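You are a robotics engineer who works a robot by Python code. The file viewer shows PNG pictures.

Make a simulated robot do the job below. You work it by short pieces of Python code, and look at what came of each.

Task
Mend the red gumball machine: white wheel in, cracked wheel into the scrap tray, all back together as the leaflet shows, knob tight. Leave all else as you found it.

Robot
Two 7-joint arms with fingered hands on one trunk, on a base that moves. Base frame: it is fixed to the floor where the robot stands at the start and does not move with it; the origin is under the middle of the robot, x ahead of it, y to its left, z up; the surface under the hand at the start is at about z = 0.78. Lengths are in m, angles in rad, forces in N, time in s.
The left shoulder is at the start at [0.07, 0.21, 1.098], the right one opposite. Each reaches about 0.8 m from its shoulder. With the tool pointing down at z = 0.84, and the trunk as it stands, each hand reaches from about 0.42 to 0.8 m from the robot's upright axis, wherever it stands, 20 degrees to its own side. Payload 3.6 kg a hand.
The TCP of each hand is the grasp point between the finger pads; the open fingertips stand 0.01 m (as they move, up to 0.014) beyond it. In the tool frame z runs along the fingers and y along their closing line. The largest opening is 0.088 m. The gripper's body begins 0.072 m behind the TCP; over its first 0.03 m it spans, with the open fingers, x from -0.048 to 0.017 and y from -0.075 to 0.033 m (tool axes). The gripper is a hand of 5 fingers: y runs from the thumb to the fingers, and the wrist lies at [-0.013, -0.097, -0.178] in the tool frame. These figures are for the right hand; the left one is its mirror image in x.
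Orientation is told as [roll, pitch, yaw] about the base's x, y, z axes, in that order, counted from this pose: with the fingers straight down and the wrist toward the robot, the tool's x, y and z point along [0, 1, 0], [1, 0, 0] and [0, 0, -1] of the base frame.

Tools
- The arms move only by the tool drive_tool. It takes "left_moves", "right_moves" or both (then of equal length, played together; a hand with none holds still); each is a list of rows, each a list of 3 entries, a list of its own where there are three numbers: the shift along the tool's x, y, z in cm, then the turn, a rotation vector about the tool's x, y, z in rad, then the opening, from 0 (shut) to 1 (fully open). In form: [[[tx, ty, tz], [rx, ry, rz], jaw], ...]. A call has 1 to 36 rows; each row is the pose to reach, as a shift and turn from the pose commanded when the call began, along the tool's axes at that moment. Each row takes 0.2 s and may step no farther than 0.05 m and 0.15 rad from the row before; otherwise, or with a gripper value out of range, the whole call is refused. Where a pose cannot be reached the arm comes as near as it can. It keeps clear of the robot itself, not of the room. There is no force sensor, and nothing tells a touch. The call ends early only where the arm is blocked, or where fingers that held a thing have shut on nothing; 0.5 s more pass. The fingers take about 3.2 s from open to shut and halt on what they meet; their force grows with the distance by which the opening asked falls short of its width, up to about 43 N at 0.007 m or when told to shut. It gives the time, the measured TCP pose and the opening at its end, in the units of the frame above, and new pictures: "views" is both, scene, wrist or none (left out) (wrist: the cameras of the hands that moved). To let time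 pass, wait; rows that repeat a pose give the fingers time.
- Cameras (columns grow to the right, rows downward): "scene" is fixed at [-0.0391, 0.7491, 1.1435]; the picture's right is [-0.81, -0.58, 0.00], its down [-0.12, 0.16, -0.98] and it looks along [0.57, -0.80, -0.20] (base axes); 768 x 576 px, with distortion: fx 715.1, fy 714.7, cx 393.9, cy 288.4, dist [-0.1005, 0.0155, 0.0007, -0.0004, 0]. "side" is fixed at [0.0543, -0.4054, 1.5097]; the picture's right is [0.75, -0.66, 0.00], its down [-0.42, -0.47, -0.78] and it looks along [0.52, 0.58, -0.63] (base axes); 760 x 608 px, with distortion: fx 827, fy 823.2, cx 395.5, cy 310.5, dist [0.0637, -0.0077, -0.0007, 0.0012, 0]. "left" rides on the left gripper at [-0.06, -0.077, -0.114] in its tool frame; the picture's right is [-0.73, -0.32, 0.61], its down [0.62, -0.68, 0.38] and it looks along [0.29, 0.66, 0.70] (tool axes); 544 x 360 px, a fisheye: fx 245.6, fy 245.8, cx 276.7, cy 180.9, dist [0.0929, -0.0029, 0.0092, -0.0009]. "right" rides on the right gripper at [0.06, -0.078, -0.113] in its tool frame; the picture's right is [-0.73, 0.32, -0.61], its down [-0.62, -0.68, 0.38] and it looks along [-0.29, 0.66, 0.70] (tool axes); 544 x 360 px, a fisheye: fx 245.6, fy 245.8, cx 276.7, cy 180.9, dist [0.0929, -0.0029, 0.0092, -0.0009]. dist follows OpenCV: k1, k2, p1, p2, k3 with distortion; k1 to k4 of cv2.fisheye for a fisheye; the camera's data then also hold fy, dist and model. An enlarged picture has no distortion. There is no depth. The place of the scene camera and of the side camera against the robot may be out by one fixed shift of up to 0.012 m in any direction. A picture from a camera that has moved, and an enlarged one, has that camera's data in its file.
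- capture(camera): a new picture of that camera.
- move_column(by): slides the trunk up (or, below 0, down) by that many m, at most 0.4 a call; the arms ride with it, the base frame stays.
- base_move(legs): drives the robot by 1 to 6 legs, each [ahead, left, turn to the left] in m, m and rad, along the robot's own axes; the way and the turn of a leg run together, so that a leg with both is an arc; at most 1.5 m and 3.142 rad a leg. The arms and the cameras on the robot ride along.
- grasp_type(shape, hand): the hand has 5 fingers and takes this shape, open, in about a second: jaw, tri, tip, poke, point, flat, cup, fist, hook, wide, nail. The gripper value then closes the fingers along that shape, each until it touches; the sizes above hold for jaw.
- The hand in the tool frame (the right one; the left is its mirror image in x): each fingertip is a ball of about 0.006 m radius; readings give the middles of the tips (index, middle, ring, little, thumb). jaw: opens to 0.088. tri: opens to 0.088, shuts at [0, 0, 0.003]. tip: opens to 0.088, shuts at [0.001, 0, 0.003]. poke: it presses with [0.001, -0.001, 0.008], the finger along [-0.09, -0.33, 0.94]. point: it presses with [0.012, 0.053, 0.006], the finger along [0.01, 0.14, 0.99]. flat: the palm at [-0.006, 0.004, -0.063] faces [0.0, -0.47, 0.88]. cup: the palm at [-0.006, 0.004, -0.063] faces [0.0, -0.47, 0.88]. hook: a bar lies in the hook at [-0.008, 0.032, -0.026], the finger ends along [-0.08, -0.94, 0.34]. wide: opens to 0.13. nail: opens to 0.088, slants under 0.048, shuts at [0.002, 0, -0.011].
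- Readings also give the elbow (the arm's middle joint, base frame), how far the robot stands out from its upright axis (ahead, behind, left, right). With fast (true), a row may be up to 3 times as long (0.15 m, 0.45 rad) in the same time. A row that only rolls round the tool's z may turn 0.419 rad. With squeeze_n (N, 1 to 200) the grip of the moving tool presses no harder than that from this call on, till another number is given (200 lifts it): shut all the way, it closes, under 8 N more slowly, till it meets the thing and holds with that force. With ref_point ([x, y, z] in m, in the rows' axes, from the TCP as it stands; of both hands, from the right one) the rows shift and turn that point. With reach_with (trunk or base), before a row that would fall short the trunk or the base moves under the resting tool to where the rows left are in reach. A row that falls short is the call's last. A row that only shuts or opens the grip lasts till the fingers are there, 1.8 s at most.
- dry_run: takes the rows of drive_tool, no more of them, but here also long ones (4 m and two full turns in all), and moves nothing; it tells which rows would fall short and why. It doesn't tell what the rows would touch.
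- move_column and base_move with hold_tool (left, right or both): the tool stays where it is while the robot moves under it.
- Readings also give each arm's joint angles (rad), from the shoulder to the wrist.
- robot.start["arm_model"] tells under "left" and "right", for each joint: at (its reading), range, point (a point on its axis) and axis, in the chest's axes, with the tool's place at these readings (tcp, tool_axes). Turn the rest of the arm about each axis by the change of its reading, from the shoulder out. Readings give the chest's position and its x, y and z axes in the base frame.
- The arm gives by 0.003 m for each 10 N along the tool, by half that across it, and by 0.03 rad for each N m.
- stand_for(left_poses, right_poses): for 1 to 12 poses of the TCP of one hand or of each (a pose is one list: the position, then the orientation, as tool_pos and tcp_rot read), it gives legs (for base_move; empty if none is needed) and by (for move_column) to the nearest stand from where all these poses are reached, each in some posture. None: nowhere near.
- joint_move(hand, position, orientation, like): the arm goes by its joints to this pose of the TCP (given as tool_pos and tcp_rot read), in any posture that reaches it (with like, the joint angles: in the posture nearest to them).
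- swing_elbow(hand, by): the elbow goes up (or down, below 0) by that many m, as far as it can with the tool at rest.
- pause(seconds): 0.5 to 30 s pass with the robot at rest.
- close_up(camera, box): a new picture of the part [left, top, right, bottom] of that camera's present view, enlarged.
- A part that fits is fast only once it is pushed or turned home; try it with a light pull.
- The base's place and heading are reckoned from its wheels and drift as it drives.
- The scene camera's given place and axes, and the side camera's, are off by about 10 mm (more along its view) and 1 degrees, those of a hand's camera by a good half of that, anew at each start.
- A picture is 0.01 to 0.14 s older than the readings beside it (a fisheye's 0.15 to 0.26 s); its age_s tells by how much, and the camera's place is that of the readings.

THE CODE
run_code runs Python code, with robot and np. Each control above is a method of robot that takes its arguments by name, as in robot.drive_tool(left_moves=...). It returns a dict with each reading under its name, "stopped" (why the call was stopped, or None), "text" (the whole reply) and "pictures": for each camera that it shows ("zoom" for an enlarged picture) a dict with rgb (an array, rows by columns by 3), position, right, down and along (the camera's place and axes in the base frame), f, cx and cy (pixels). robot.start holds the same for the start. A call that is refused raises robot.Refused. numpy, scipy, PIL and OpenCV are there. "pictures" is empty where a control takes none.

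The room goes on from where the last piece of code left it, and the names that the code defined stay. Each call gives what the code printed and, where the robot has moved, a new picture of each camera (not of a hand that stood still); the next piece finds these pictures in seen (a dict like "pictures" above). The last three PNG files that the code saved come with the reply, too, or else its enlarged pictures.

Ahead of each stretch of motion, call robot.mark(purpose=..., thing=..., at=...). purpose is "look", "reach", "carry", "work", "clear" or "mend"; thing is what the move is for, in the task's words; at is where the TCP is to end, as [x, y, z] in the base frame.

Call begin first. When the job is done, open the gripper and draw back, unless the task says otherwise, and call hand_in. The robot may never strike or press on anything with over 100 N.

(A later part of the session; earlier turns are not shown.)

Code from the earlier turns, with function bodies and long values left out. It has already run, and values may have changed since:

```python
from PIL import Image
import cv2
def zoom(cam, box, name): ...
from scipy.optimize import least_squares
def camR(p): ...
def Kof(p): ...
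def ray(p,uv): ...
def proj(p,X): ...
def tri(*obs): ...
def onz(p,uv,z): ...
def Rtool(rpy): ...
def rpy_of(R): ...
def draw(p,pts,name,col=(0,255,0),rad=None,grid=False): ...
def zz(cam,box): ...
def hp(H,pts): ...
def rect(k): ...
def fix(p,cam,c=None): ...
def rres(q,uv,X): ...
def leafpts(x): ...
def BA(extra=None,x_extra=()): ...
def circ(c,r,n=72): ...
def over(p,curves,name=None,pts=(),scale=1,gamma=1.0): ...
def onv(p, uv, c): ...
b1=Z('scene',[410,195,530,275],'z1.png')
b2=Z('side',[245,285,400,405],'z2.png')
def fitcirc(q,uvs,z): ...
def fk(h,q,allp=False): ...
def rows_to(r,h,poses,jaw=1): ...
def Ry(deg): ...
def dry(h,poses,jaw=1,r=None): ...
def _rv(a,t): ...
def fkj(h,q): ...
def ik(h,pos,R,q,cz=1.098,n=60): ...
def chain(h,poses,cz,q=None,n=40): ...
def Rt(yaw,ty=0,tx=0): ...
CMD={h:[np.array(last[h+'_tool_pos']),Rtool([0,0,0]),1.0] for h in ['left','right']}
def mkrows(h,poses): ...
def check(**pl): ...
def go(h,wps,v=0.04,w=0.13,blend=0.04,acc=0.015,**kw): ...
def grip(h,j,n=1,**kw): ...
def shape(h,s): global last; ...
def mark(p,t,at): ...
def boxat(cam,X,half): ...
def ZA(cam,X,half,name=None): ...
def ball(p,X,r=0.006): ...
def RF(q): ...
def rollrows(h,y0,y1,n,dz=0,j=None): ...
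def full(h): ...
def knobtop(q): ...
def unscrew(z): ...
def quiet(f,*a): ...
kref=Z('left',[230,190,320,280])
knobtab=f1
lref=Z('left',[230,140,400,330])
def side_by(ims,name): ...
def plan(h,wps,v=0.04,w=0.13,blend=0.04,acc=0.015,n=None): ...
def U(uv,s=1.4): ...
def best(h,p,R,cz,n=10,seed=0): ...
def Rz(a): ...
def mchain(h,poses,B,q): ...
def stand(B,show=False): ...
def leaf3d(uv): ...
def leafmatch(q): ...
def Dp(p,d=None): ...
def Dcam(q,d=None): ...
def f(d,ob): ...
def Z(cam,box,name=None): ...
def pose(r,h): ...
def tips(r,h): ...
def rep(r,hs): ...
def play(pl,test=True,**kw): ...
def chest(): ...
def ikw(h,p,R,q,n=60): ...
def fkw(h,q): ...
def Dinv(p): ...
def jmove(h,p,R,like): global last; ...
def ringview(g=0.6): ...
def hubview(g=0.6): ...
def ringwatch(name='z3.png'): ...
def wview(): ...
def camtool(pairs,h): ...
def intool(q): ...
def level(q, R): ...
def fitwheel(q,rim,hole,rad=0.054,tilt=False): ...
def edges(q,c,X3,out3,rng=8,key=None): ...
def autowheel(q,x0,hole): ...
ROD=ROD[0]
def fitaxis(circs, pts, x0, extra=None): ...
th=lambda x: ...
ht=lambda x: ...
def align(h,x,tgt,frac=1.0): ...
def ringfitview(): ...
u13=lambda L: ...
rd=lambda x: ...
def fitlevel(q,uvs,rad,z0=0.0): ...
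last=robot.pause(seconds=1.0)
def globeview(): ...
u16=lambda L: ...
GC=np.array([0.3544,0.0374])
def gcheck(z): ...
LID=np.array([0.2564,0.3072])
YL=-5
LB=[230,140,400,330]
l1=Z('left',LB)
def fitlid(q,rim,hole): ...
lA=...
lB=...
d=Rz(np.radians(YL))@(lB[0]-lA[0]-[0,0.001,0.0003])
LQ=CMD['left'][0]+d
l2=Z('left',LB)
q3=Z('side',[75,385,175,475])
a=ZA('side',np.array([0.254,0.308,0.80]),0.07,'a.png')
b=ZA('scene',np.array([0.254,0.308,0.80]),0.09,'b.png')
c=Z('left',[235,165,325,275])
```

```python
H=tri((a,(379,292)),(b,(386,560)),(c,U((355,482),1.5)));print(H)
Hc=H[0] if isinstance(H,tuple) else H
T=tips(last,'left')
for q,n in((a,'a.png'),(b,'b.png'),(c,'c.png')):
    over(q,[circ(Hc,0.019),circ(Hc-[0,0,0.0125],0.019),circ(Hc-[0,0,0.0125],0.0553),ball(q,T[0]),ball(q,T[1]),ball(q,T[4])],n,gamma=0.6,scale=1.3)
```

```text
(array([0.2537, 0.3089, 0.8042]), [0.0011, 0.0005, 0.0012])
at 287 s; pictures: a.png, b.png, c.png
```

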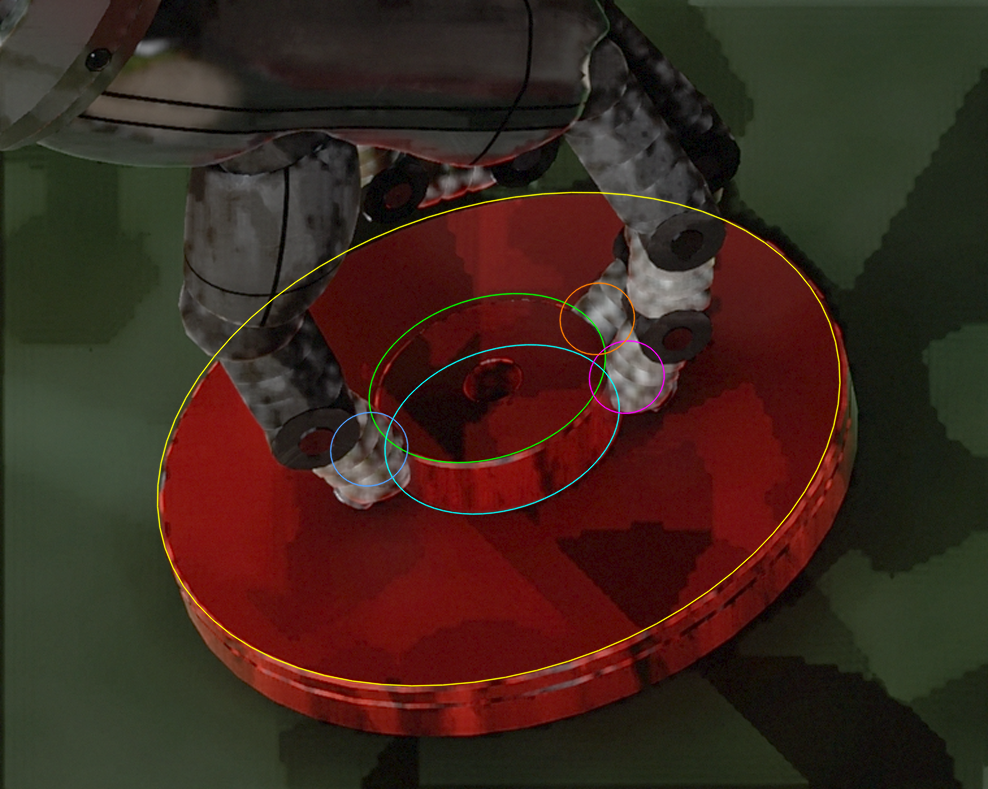

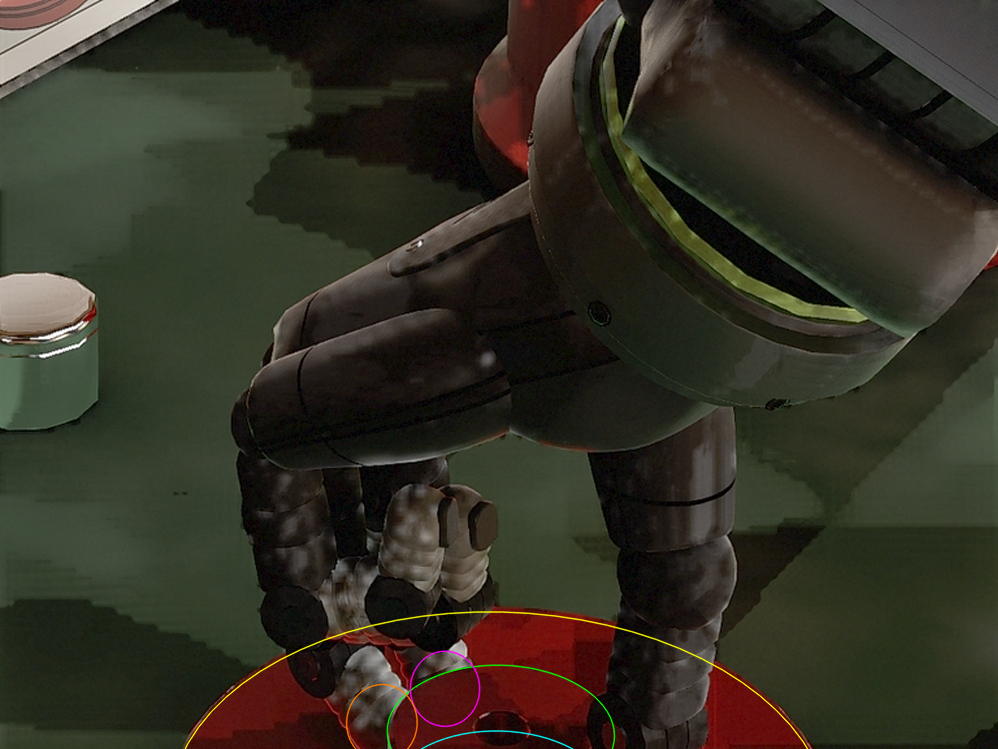

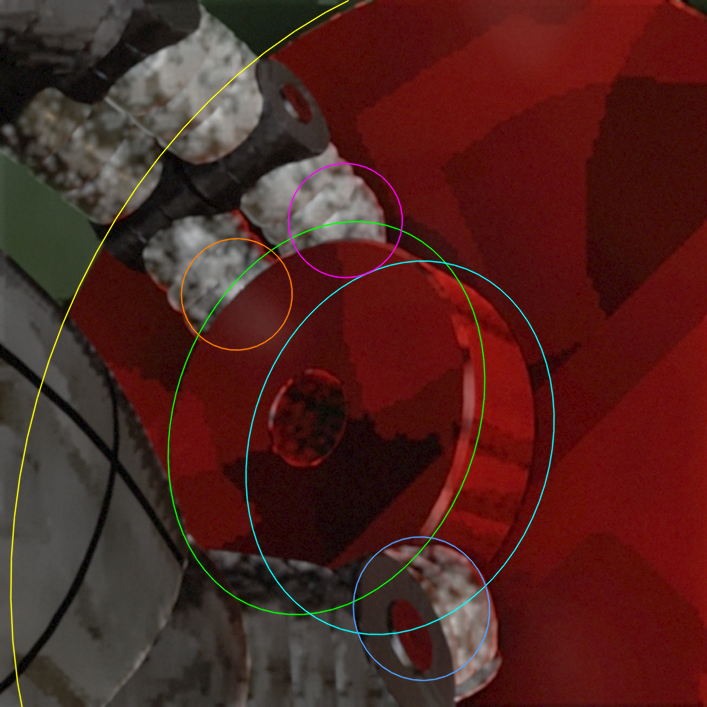

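```python
l2=Z('left',LB)
t=np.array([0.2548,0.3083,0.825])
mark('carry','lid',t)
r=go('left',[(t,None,None)],v=0.015,acc=0.006)
l3=Z('left',LB)
side_by([over(l2,[],gamma=0.6),over(l3,[],gamma=0.6)],'a.png')
print(last['left_grip_width'],last['left_fingertips'])
def redmask(q):
    im=q['rgb'].astype(float);return ((im[...,0]>1.8*im[...,1]+5)).astype(np.uint8)*255
Image.fromarray(np.dstack([redmask(l2),redmask(l3),redmask(l3)])).save('b.png')
```

```text
t 288.5 None left [0.2541 0.3082 0.8234] w 0.0298 err [-0.7 -0.1 -1.6] [-0.004  0.001 -0.002] chest [-0.0852, -0.0172, 1.0976]
0.0298 [[-0.0079, 0.0194, 0.0033], [0.0083, 0.0206, 0.0033], [0.0209, -0.0034, -0.0547], [0.0309, -0.0042, -0.0598], [-0.0013, -0.0214, 0.0024]]
at 288 s; pictures: scene, left, side, a.png, b.png
```

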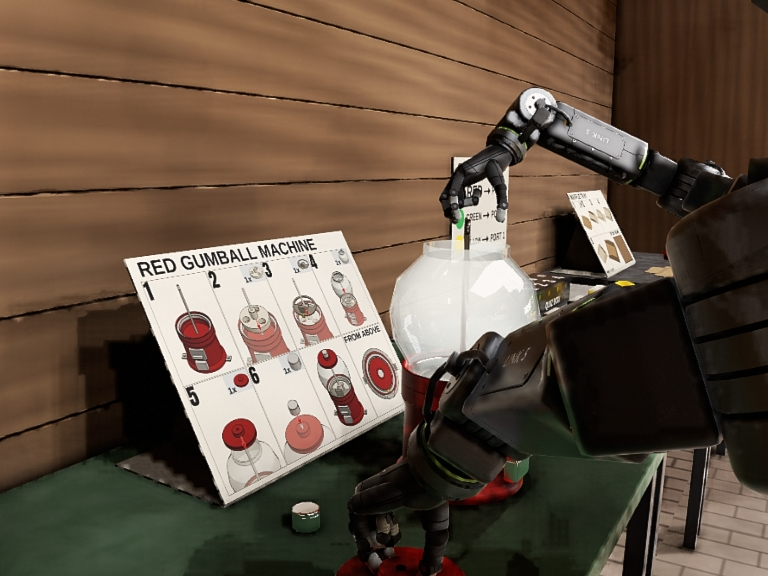

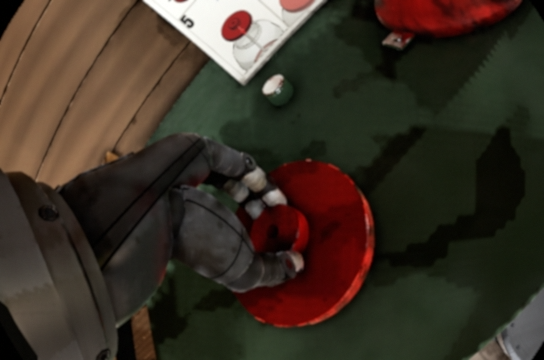

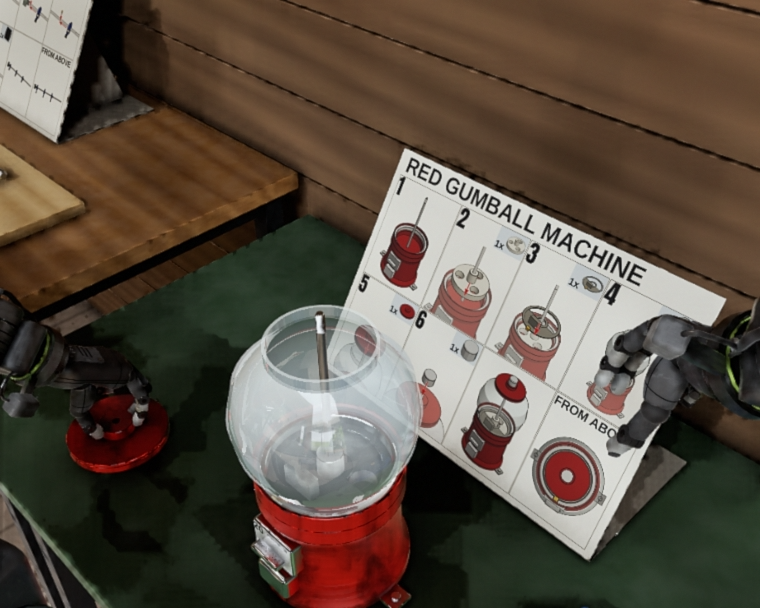

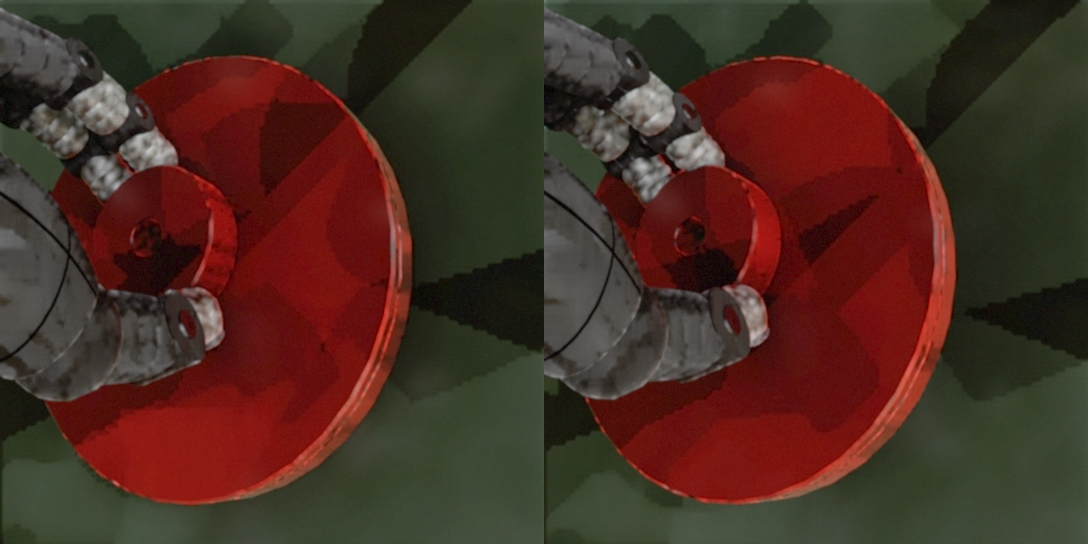

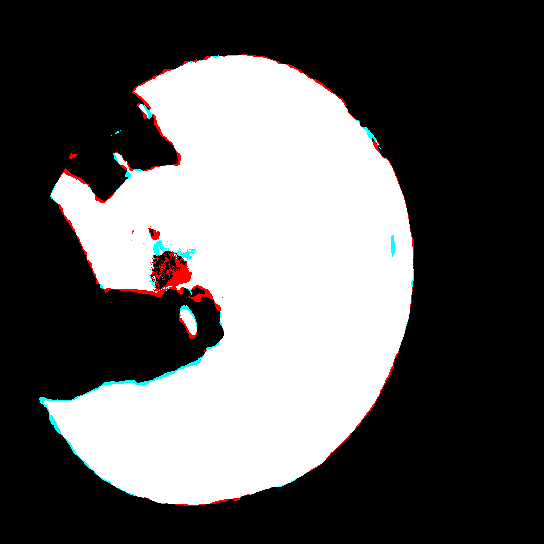

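```python
t=np.array([0.3543,0.0368,1.124])
mark('carry','lid',t)
wps=[((0.262,0.285,1.142),Ry(-14),None),((0.3543,0.0368,1.142),Ry(-30),None),(t,None,None,0.012)]
pl=plan('left',wps,v=0.04,blend=[0.12,0.012],acc=0.010)
print(len(pl)); 
for p,R,j in pl: print(np.round(p,3), round(np.linalg.norm(p[:2]-GC[:2]),3))
print(check(left=pl))
```

```text
20
[0.255 0.308 0.832] 0.288
[0.255 0.307 0.847] 0.287
[0.256 0.305 0.872] 0.285
[0.257 0.302 0.906] 0.282
[0.258 0.3   0.944] 0.279
[0.258 0.297 0.982] 0.277
[0.259 0.294 1.021] 0.274
[0.261 0.288 1.058] 0.267
[0.266 0.276 1.09 ] 0.254
[0.272 0.258 1.113] 0.235
[0.281 0.234 1.13 ] 0.21
[0.293 0.203 1.14 ] 0.176
[0.306 0.167 1.142] 0.138
[0.319 0.131 1.142] 0.1
[0.332 0.096 1.142] 0.063
[0.343 0.068 1.142] 0.033
[0.35  0.05  1.142] 0.013
[0.353 0.039 1.14 ] 0.002
[0.354 0.037 1.132] 0.001
[0.354 0.037 1.124] 0.001
True
at 288 s; pictures: scene, side
```

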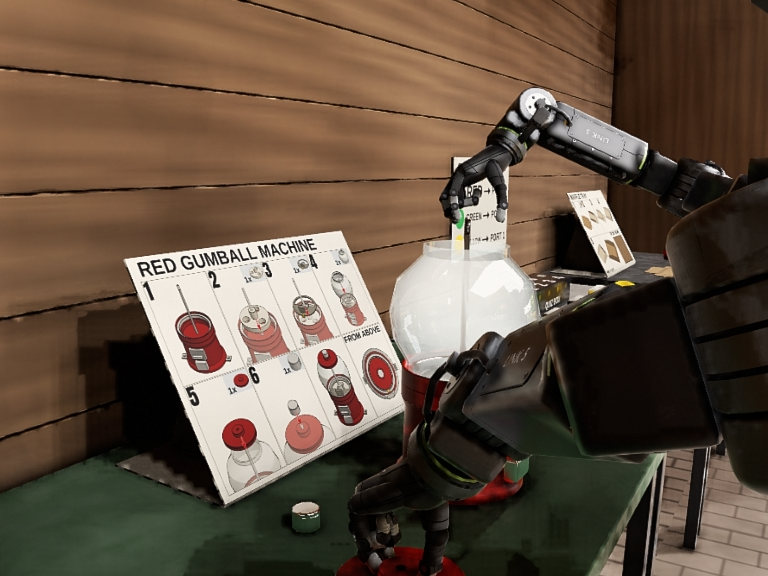

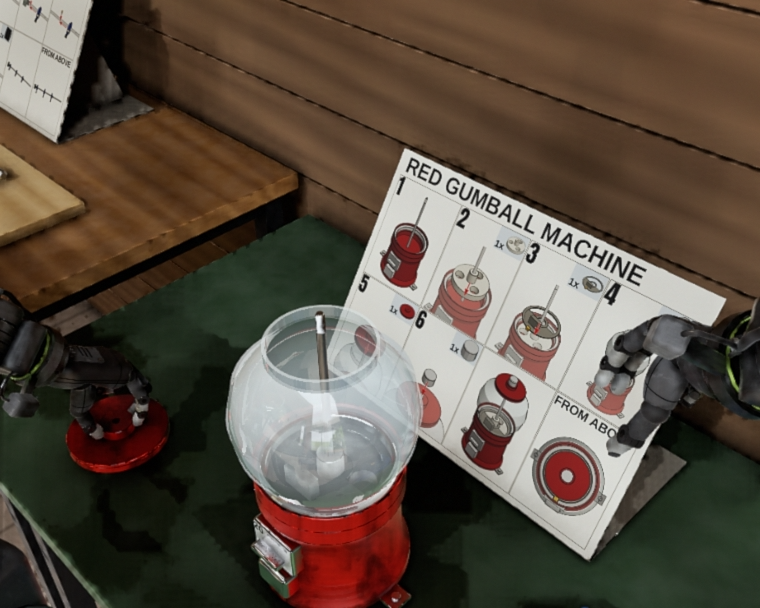

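```python
SB=[405,165,535,262]; DB=[235,240,410,390]; RB=[40,30,200,230]
rs0=Z('scene',SB); rd0=Z('side',DB); rr0=Z('right',RB)
r=play({'left':pl})
rs1=Z('scene',SB); rd1=Z('side',DB); rr1=Z('right',RB); l4=Z('left',LB)
P,R_=pose(last,'left'); Hc=np.array([ROD[0],ROD[1],P[2]+0.0008])
cur=[circ(Hc,0.0185),circ(Hc-[0,0,0.0125],0.0555),circ(Hc-[0,0,0.0235],0.0558),circ(Hc,0.00485),circ(ROD,0.004)]
over(rs1,cur,'a.png',gamma=0.7,scale=1.3);over(rd1,cur,'b.png',gamma=0.7,scale=1.3)
side_by([over(l4,[],gamma=0.7),over(rr1,cur,gamma=0.8)],'c.png')
print(last['text'])
```

```text
t 293.0 None left [0.3551 0.0358 1.1235] w 0.0298 err [ 0.8 -1.  -0.5] [-0.004  0.005  0.005] chest [-0.085, -0.0177, 1.098]
time_s: 293.0
left_tool_pos: [0.3547, 0.0373, 1.1235]
left_tcp_rot: [-0.006, 0.002, -0.514]
left_grip_width: 0.0298
left_shape: tri
left_fingertips: [[-0.0079, 0.0194, 0.0033], [0.0083, 0.0206, 0.0033], [0.0225, -0.0039, -0.0545], [0.0309, -0.0042, -0.0598], [-0.0013, -0.0214, 0.0024]]
left_joint angles: [2.288, 0.244, -1.717, 1.7, 1.913, -0.977, 0.613]
left_elbow: [0.0969, 0.3343, 1.2982]
right_tool_pos: [0.4613, -0.1792, 1.0805]
right_tcp_rot: [0.443, -0.001, 0.704]
right_grip_width: 0.0518
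right_shape: tri
right_fingertips: [[0.0073, 0.0319, 0.0027], [-0.0082, 0.0321, 0.0034], [-0.0206, -0.0062, -0.0457], [-0.0296, -0.0067, -0.0518], [0.0, -0.0332, 0.002]]
right_joint angles: [2.014, 1.489, -1.599, 1.754, -1.068, 1.302, -3.002]
right_elbow: [0.2117, -0.4519, 1.1223]
left joints allow a turn about the tool's z of: [1.222, -1.396]
trunk travel left (down, up): [-0.634, 0.306]
robot x, y, heading: [-0.0866, -0.0183, 0.378]
stands out: [0.514, 0.267, 0.312, 0.574]
chest position: [-0.085, -0.0177, 1.098]
chest axes: [[0.9294, 0.3692, -0.0024], [-0.3691, 0.9294, 0.0017], [0.0028, -0.0007, 1.0]]
at 293 s; pictures: scene, left, side, a.png, b.png, c.png
```

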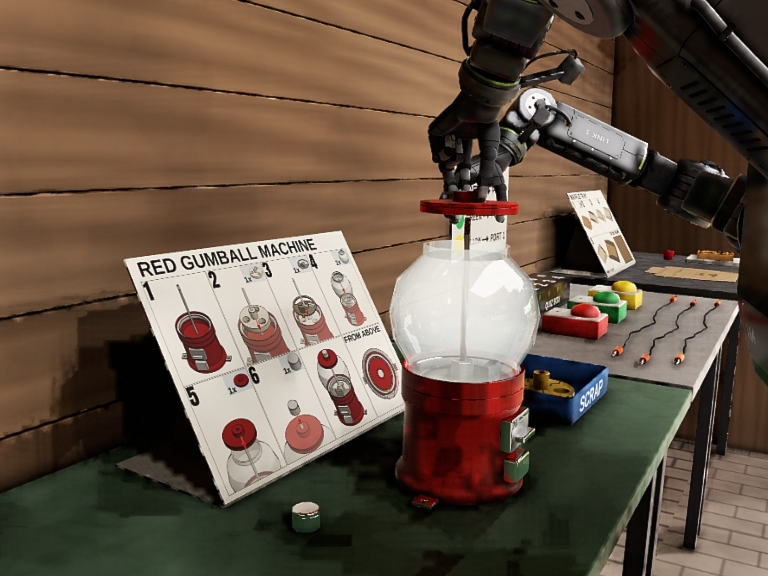

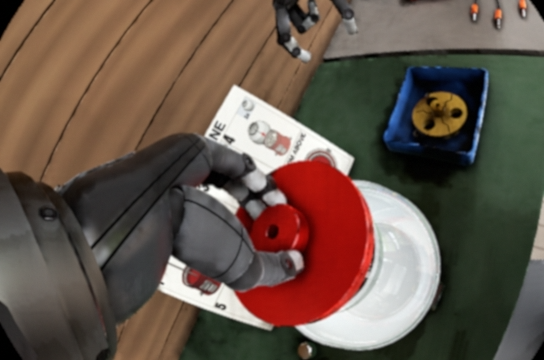

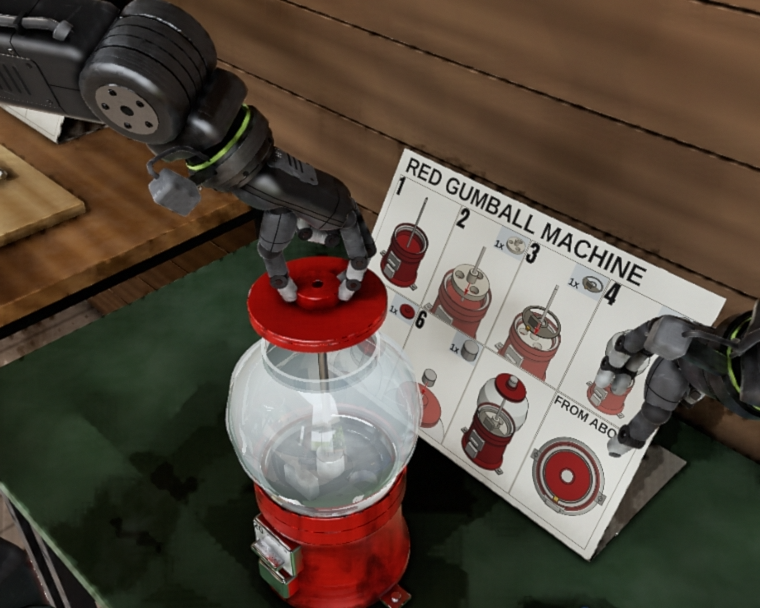

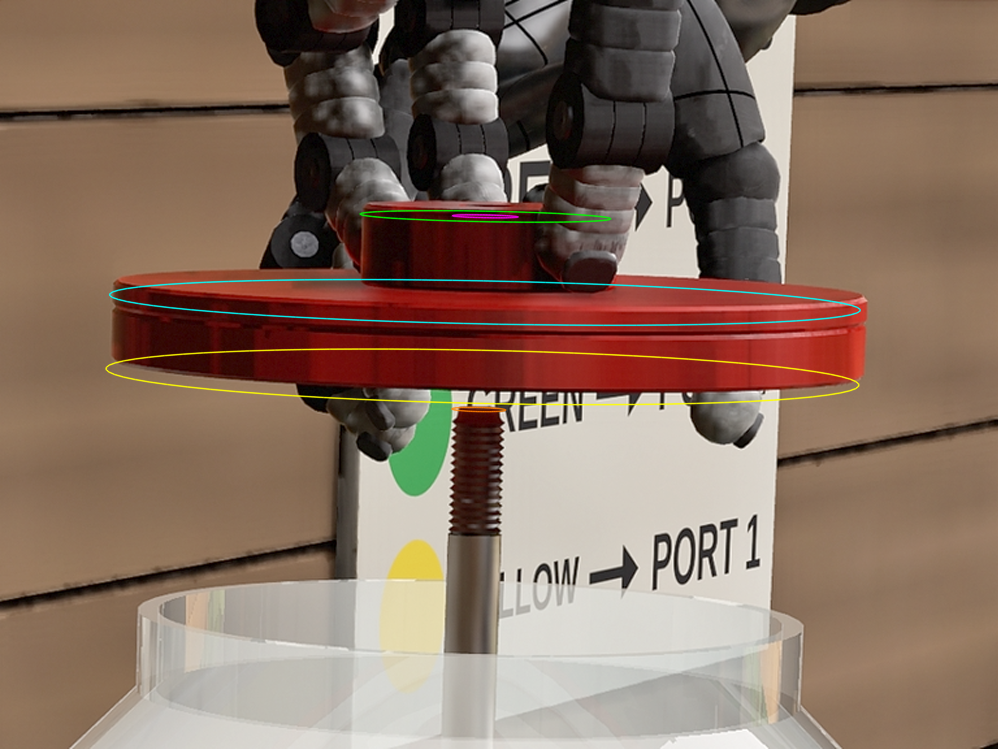

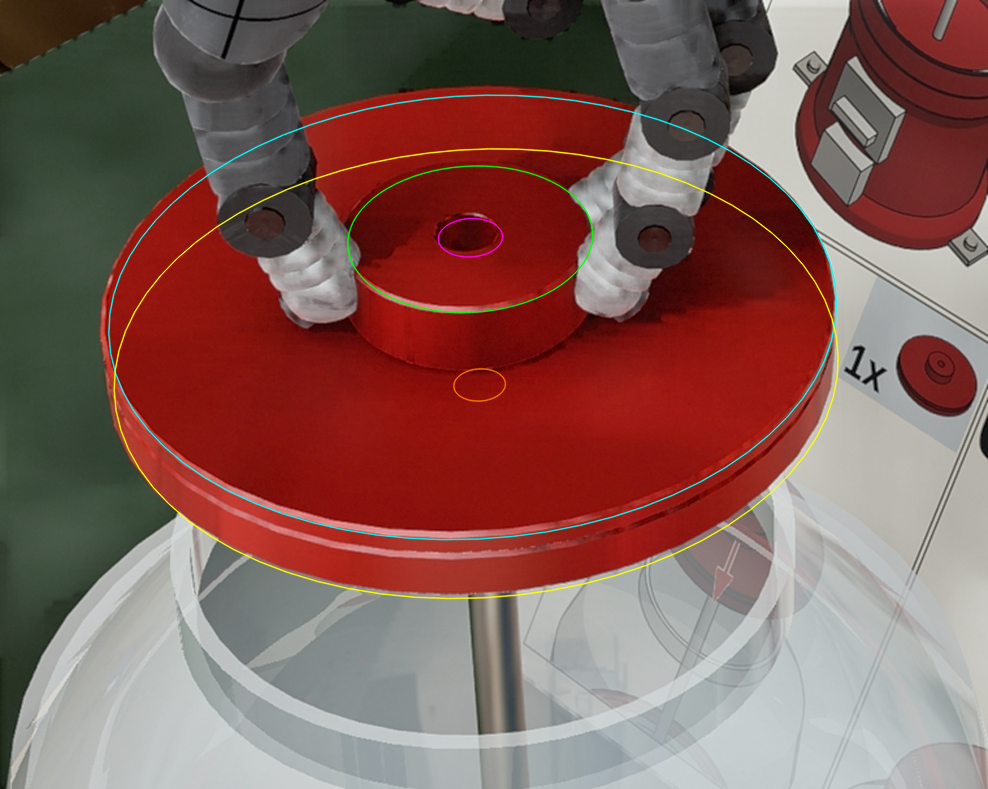

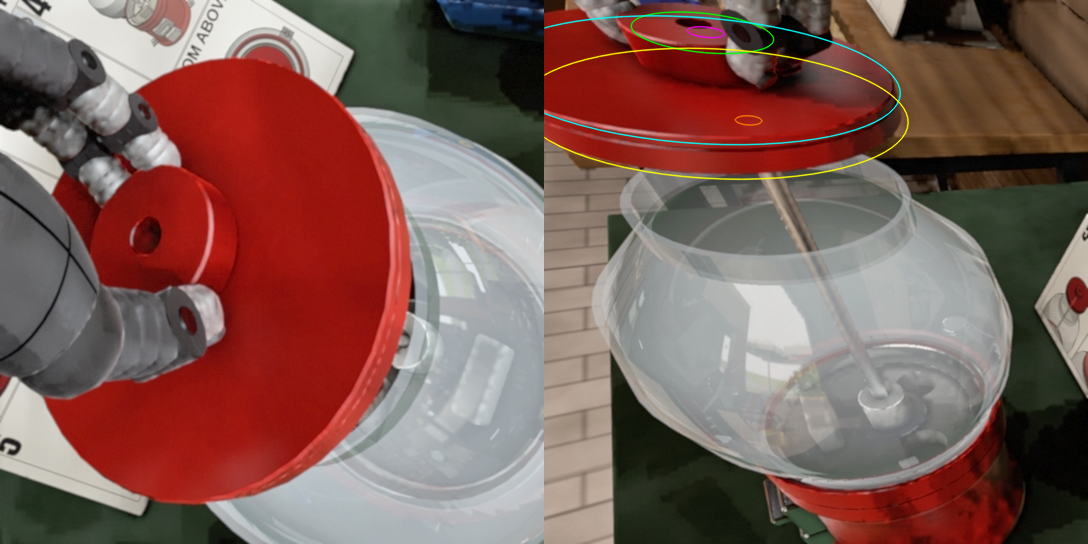

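```python
t=np.array([0.3550,0.0368,1.091])
mark('carry','lid',t)
r=go('left',[((0.3551,0.0368,1.118),None,None),(t,None,None)],v=0.006,acc=0.004,blend=0.002)
rs1=Z('scene',SB); rd1=Z('side',DB); l4=Z('left',LB)
Hc=np.array([ROD[0],ROD[1],t[2]+0.0017])
cur=[circ(Hc,0.0185),circ(Hc-[0,0,0.0125],0.0555),circ(Hc-[0,0,0.0235],0.0558),circ(Hc,0.00485)]
over(rs1,cur,'a.png',gamma=0.7,scale=1.3);over(rd1,cur,'b.png',gamma=0.7,scale=1.3)
side_by([over(l3,[],gamma=0.7),over(l4,[],gamma=0.8)],'c.png')
```

```text
t 294.8 None left [0.3552 0.0354 1.091 ] w 0.0283 err [ 0.2 -1.4  0. ] [ 0.001 -0.002 -0.003] chest [-0.0849, -0.0177, 1.098]
at 295 s; pictures: scene, left, side, a.png, b.png, c.png
```

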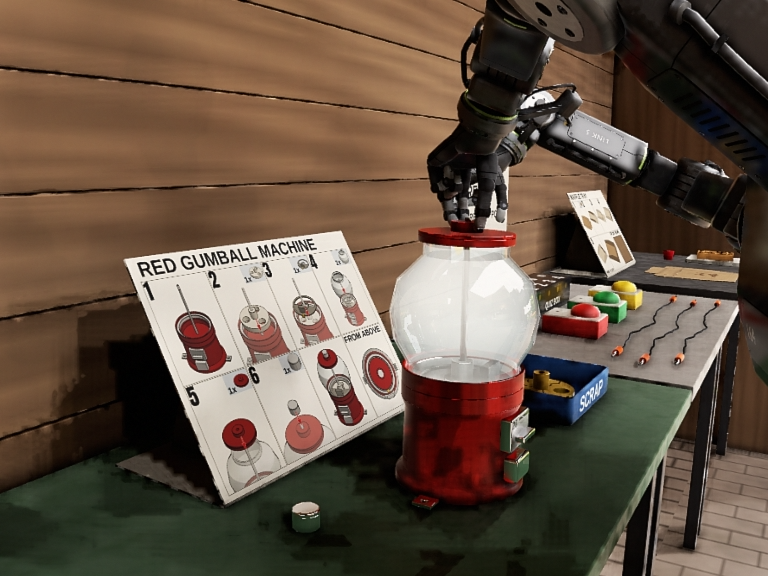

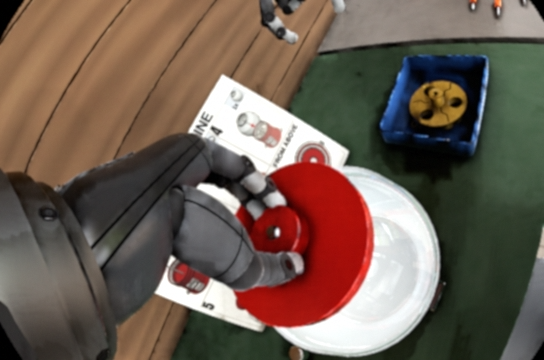

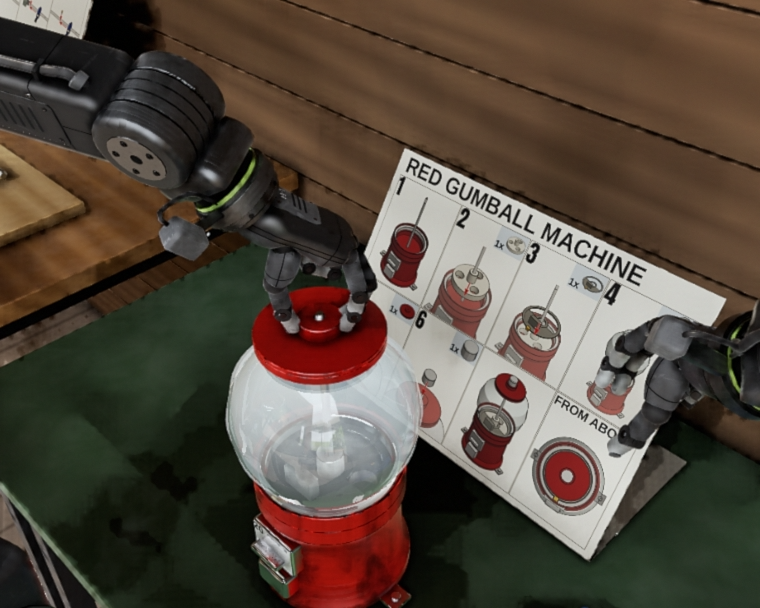

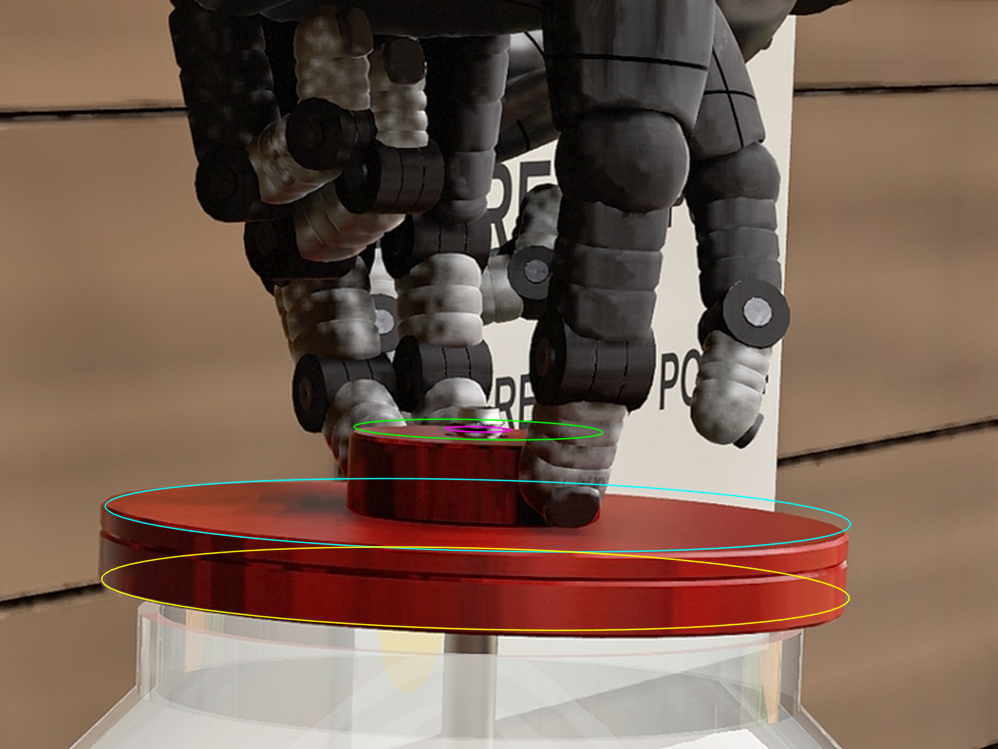

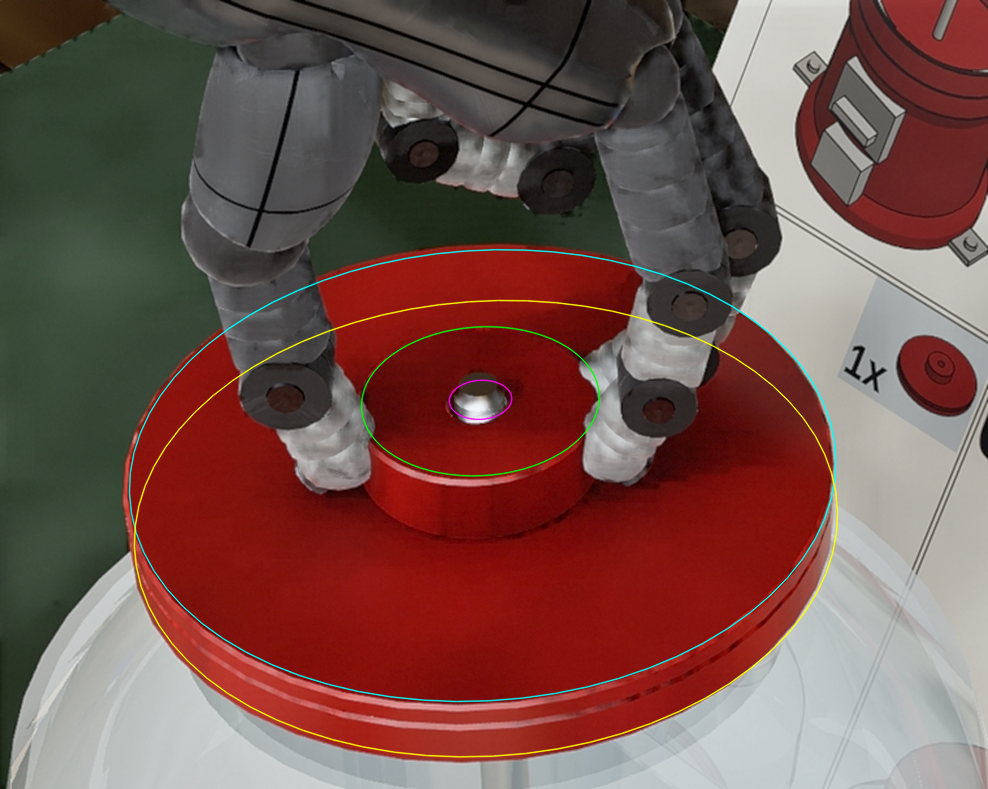

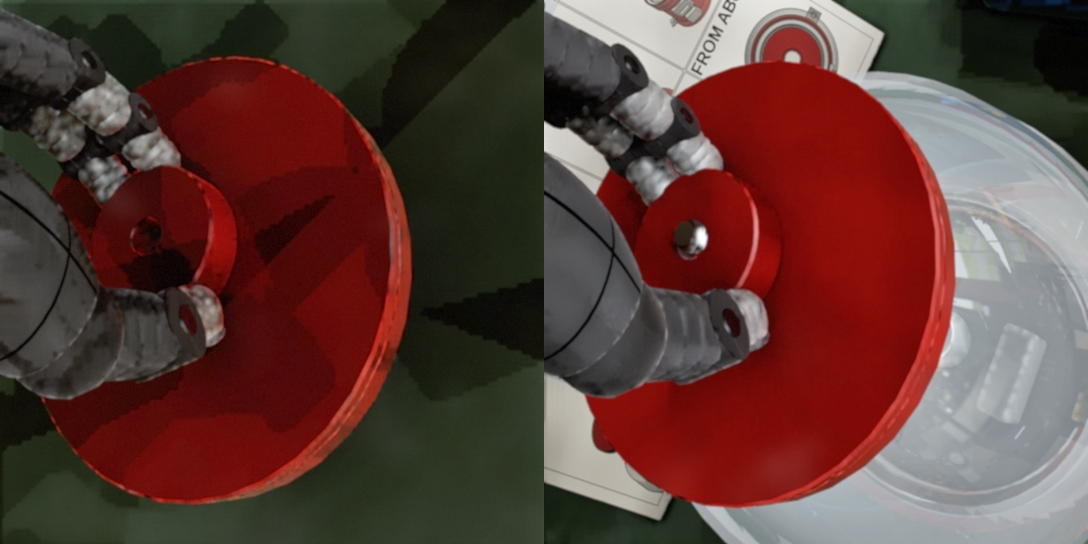

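```python
t=np.array([0.3548,0.0363,1.0785])
mark('carry','lid',t)
r=go('left',[(t,None,None)],v=0.004,acc=0.003)
q=Z('scene',[410,195,530,275]); q2=Z('side',[245,285,400,405])
Hc=np.array([ROD[0],ROD[1],1.0802])
cur=[circ(Hc,0.0185),circ(Hc-[0,0,0.0125],0.0555),circ(Hc-[0,0,0.0235],0.0558)]
side_by([over(b1,cur,gamma=0.7),over(q,cur,gamma=0.7)],'a.png');side_by([over(b2,cur,gamma=0.7),over(q2,cur,gamma=0.7)],'b.png')
```

```text
t 295.8 None left [0.3549 0.0348 1.0783] w 0.0286 err [ 0.1 -1.5 -0.2] [-0.001 -0.002 -0.005] chest [-0.0852, -0.0177, 1.0979]
at 296 s; pictures: scene, left, side, a.png, b.png
```

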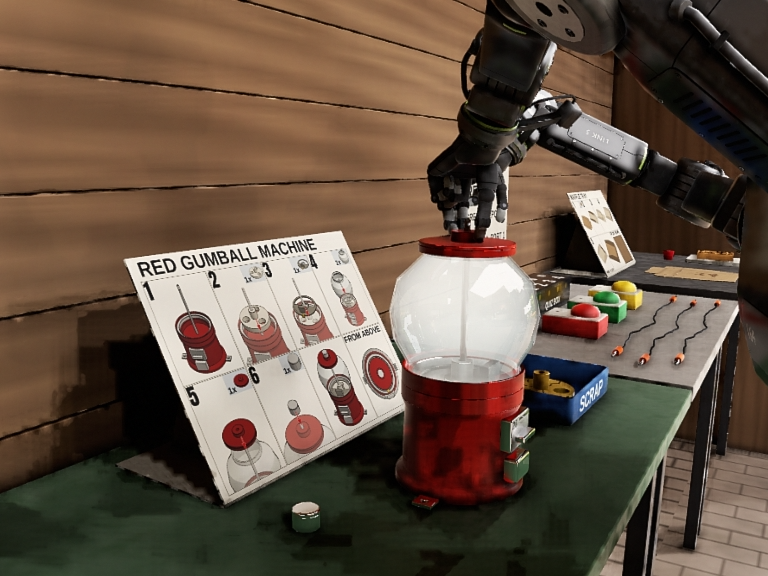

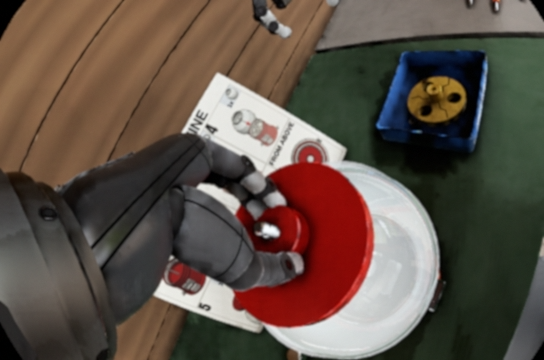

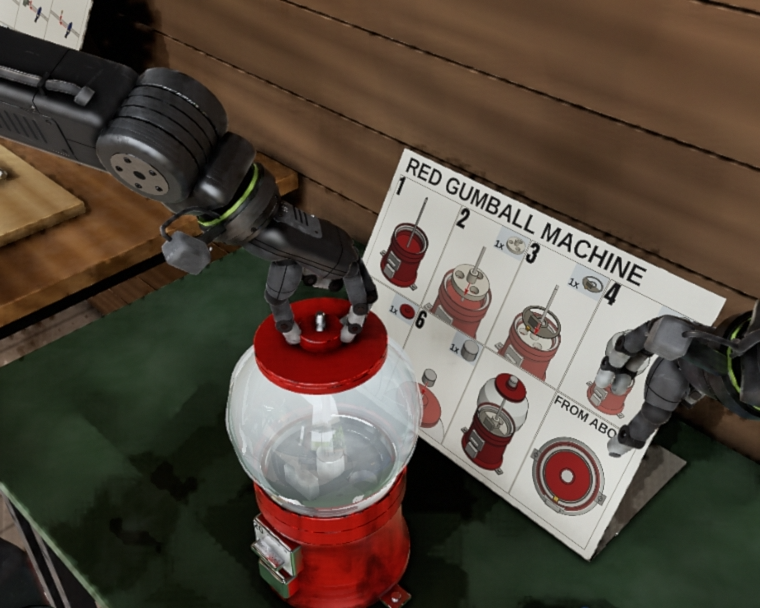

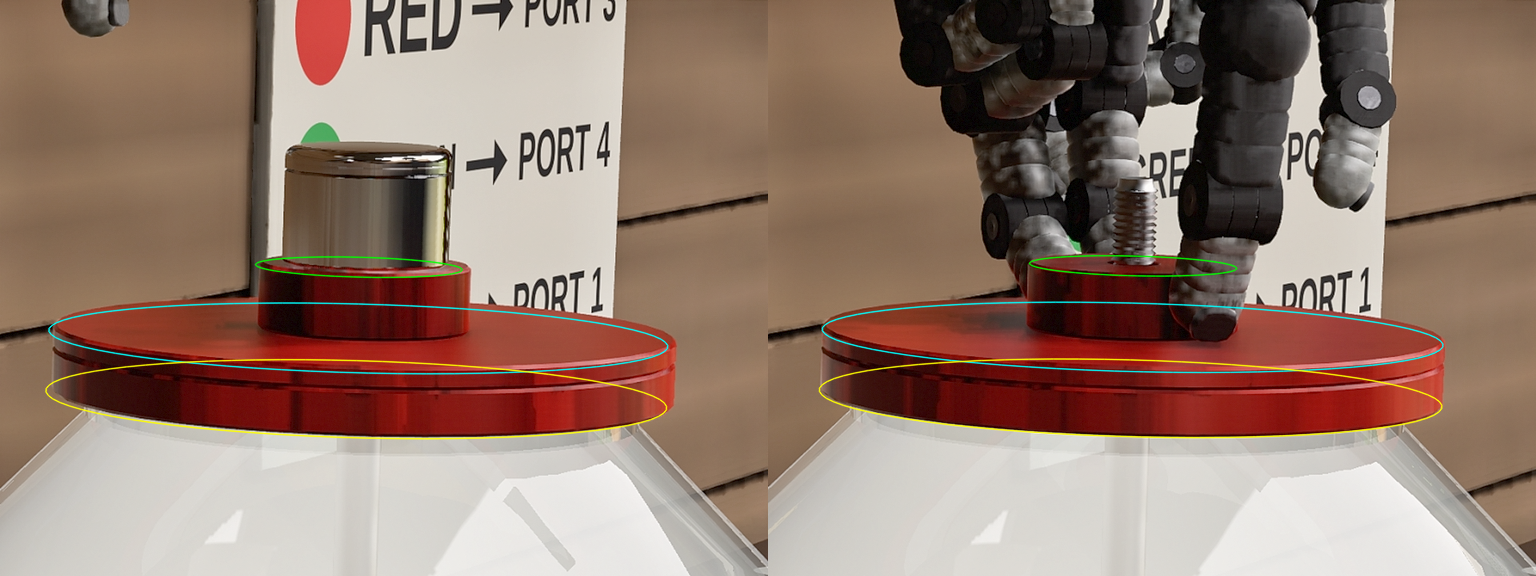

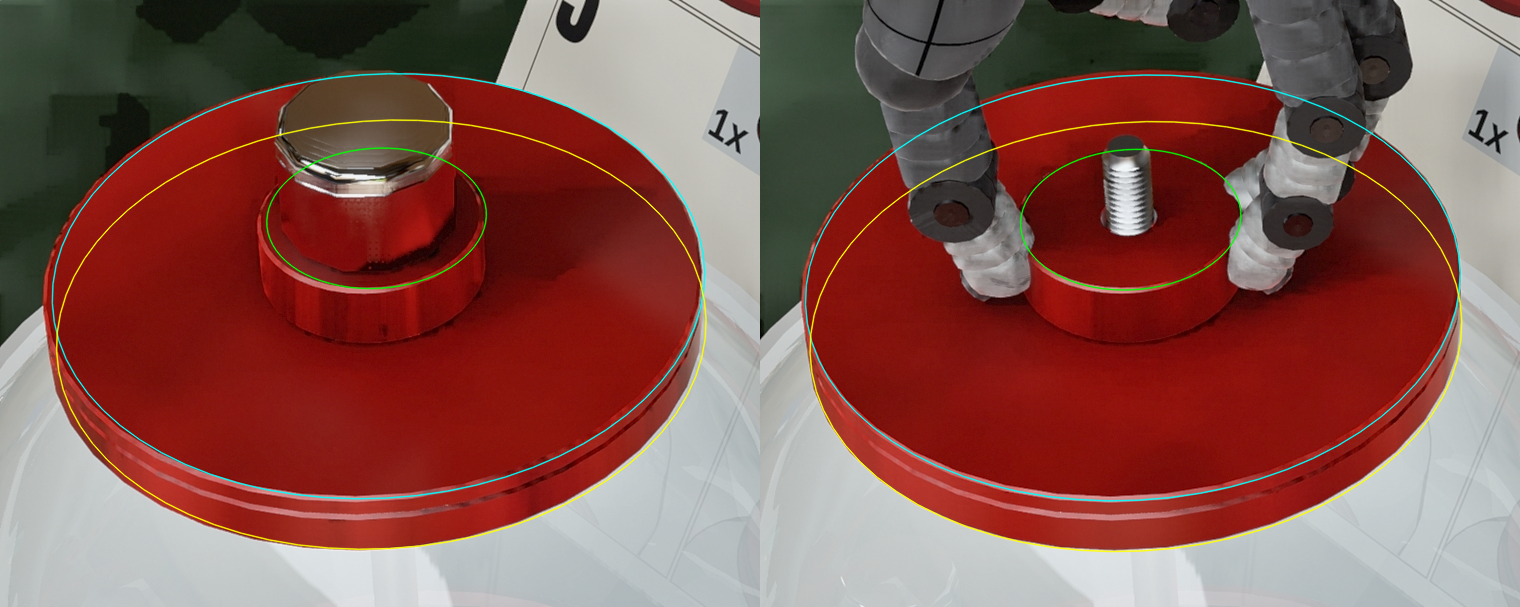

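```python
K=np.array([0.419,0.241,0.800])
qs=ZA('scene',K-[0,0,0.01],0.05); qd=ZA('side',K-[0,0,0.01],0.06)
cur=[circ(K,0.015),circ(K-[0,0,0.021],0.015)]
over(qs,cur,'a.png',gamma=0.7);over(qd,cur,'b.png',gamma=0.8);side_by([over(knobtab,cur,gamma=0.7),kref['rgb']],'c.png')
```

```text
at 296 s; pictures: a.png, b.png, c.png
```

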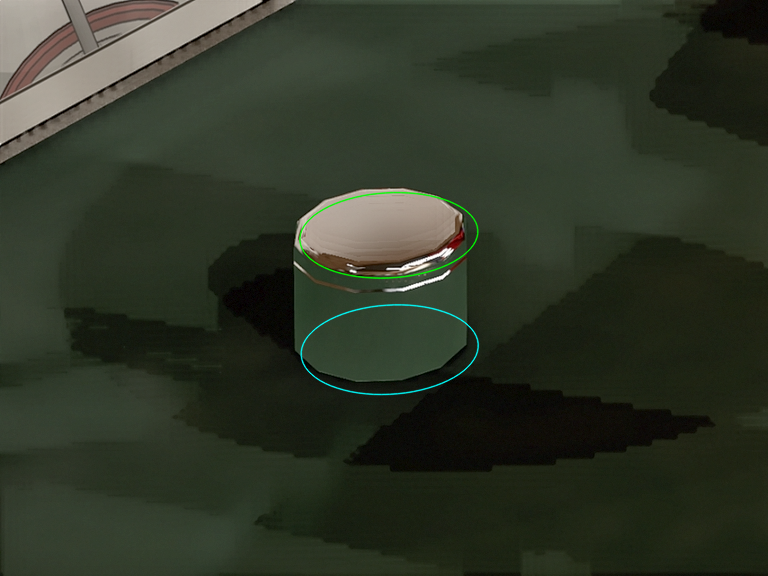

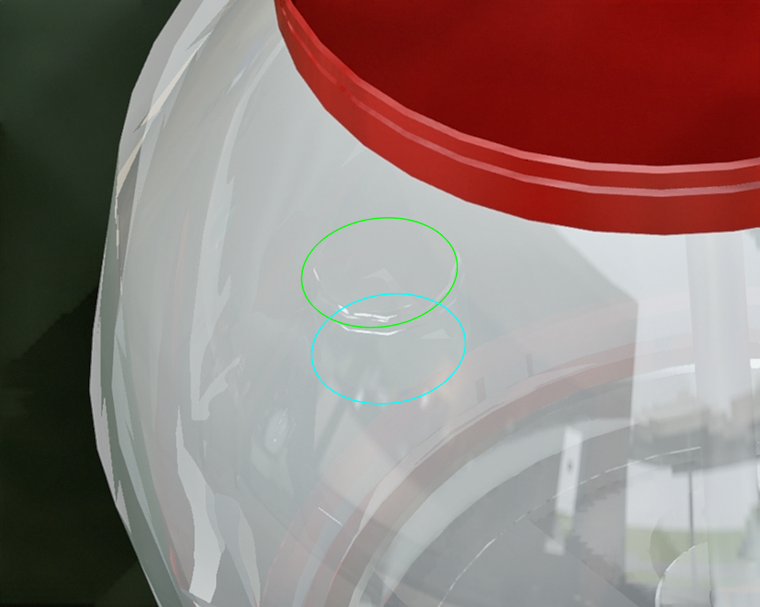

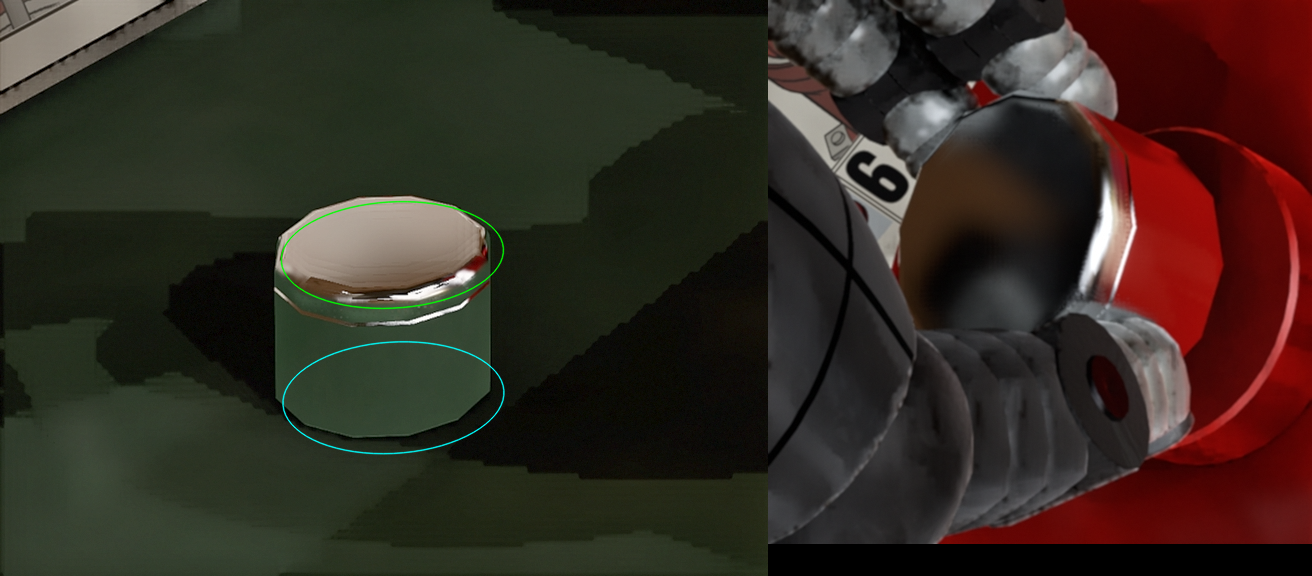

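```python
im=qd['rgb'][180:430,260:510].astype(float);g=im.mean(2);g=g-cv2.GaussianBlur(g,(0,0),25);g=np.clip(128+g*20,0,255).astype(np.uint8)
Image.fromarray(cv2.resize(g,None,fx=3,fy=3,interpolation=cv2.INTER_CUBIC)).save('a.png')
X,e=tri((qs,(381,229)),(qd,(380,272)));print(X,e)
print(onz(qs,(381,229),0.8005))
for uv in [(294,262),(318,284),(360,292),(405,290),(444,276),(467,255)]:
    p=onz(qs,uv,X[2]-0.004);d=p[:2]-X[:2];print(np.round(np.degrees(np.arctan2(d[1],d[0])),1),np.round(np.linalg.norm(d),4))
```

```text
[0.4198 0.2412 0.8002] [0.0008, 0.0008]
[0.4206 0.2412 0.8005]
47.3 0.0153
82.2 0.0145
114.3 0.0133
147.1 0.0132
-178.6 0.0131
-144.7 0.014
at 296 s; pictures: a.png
```

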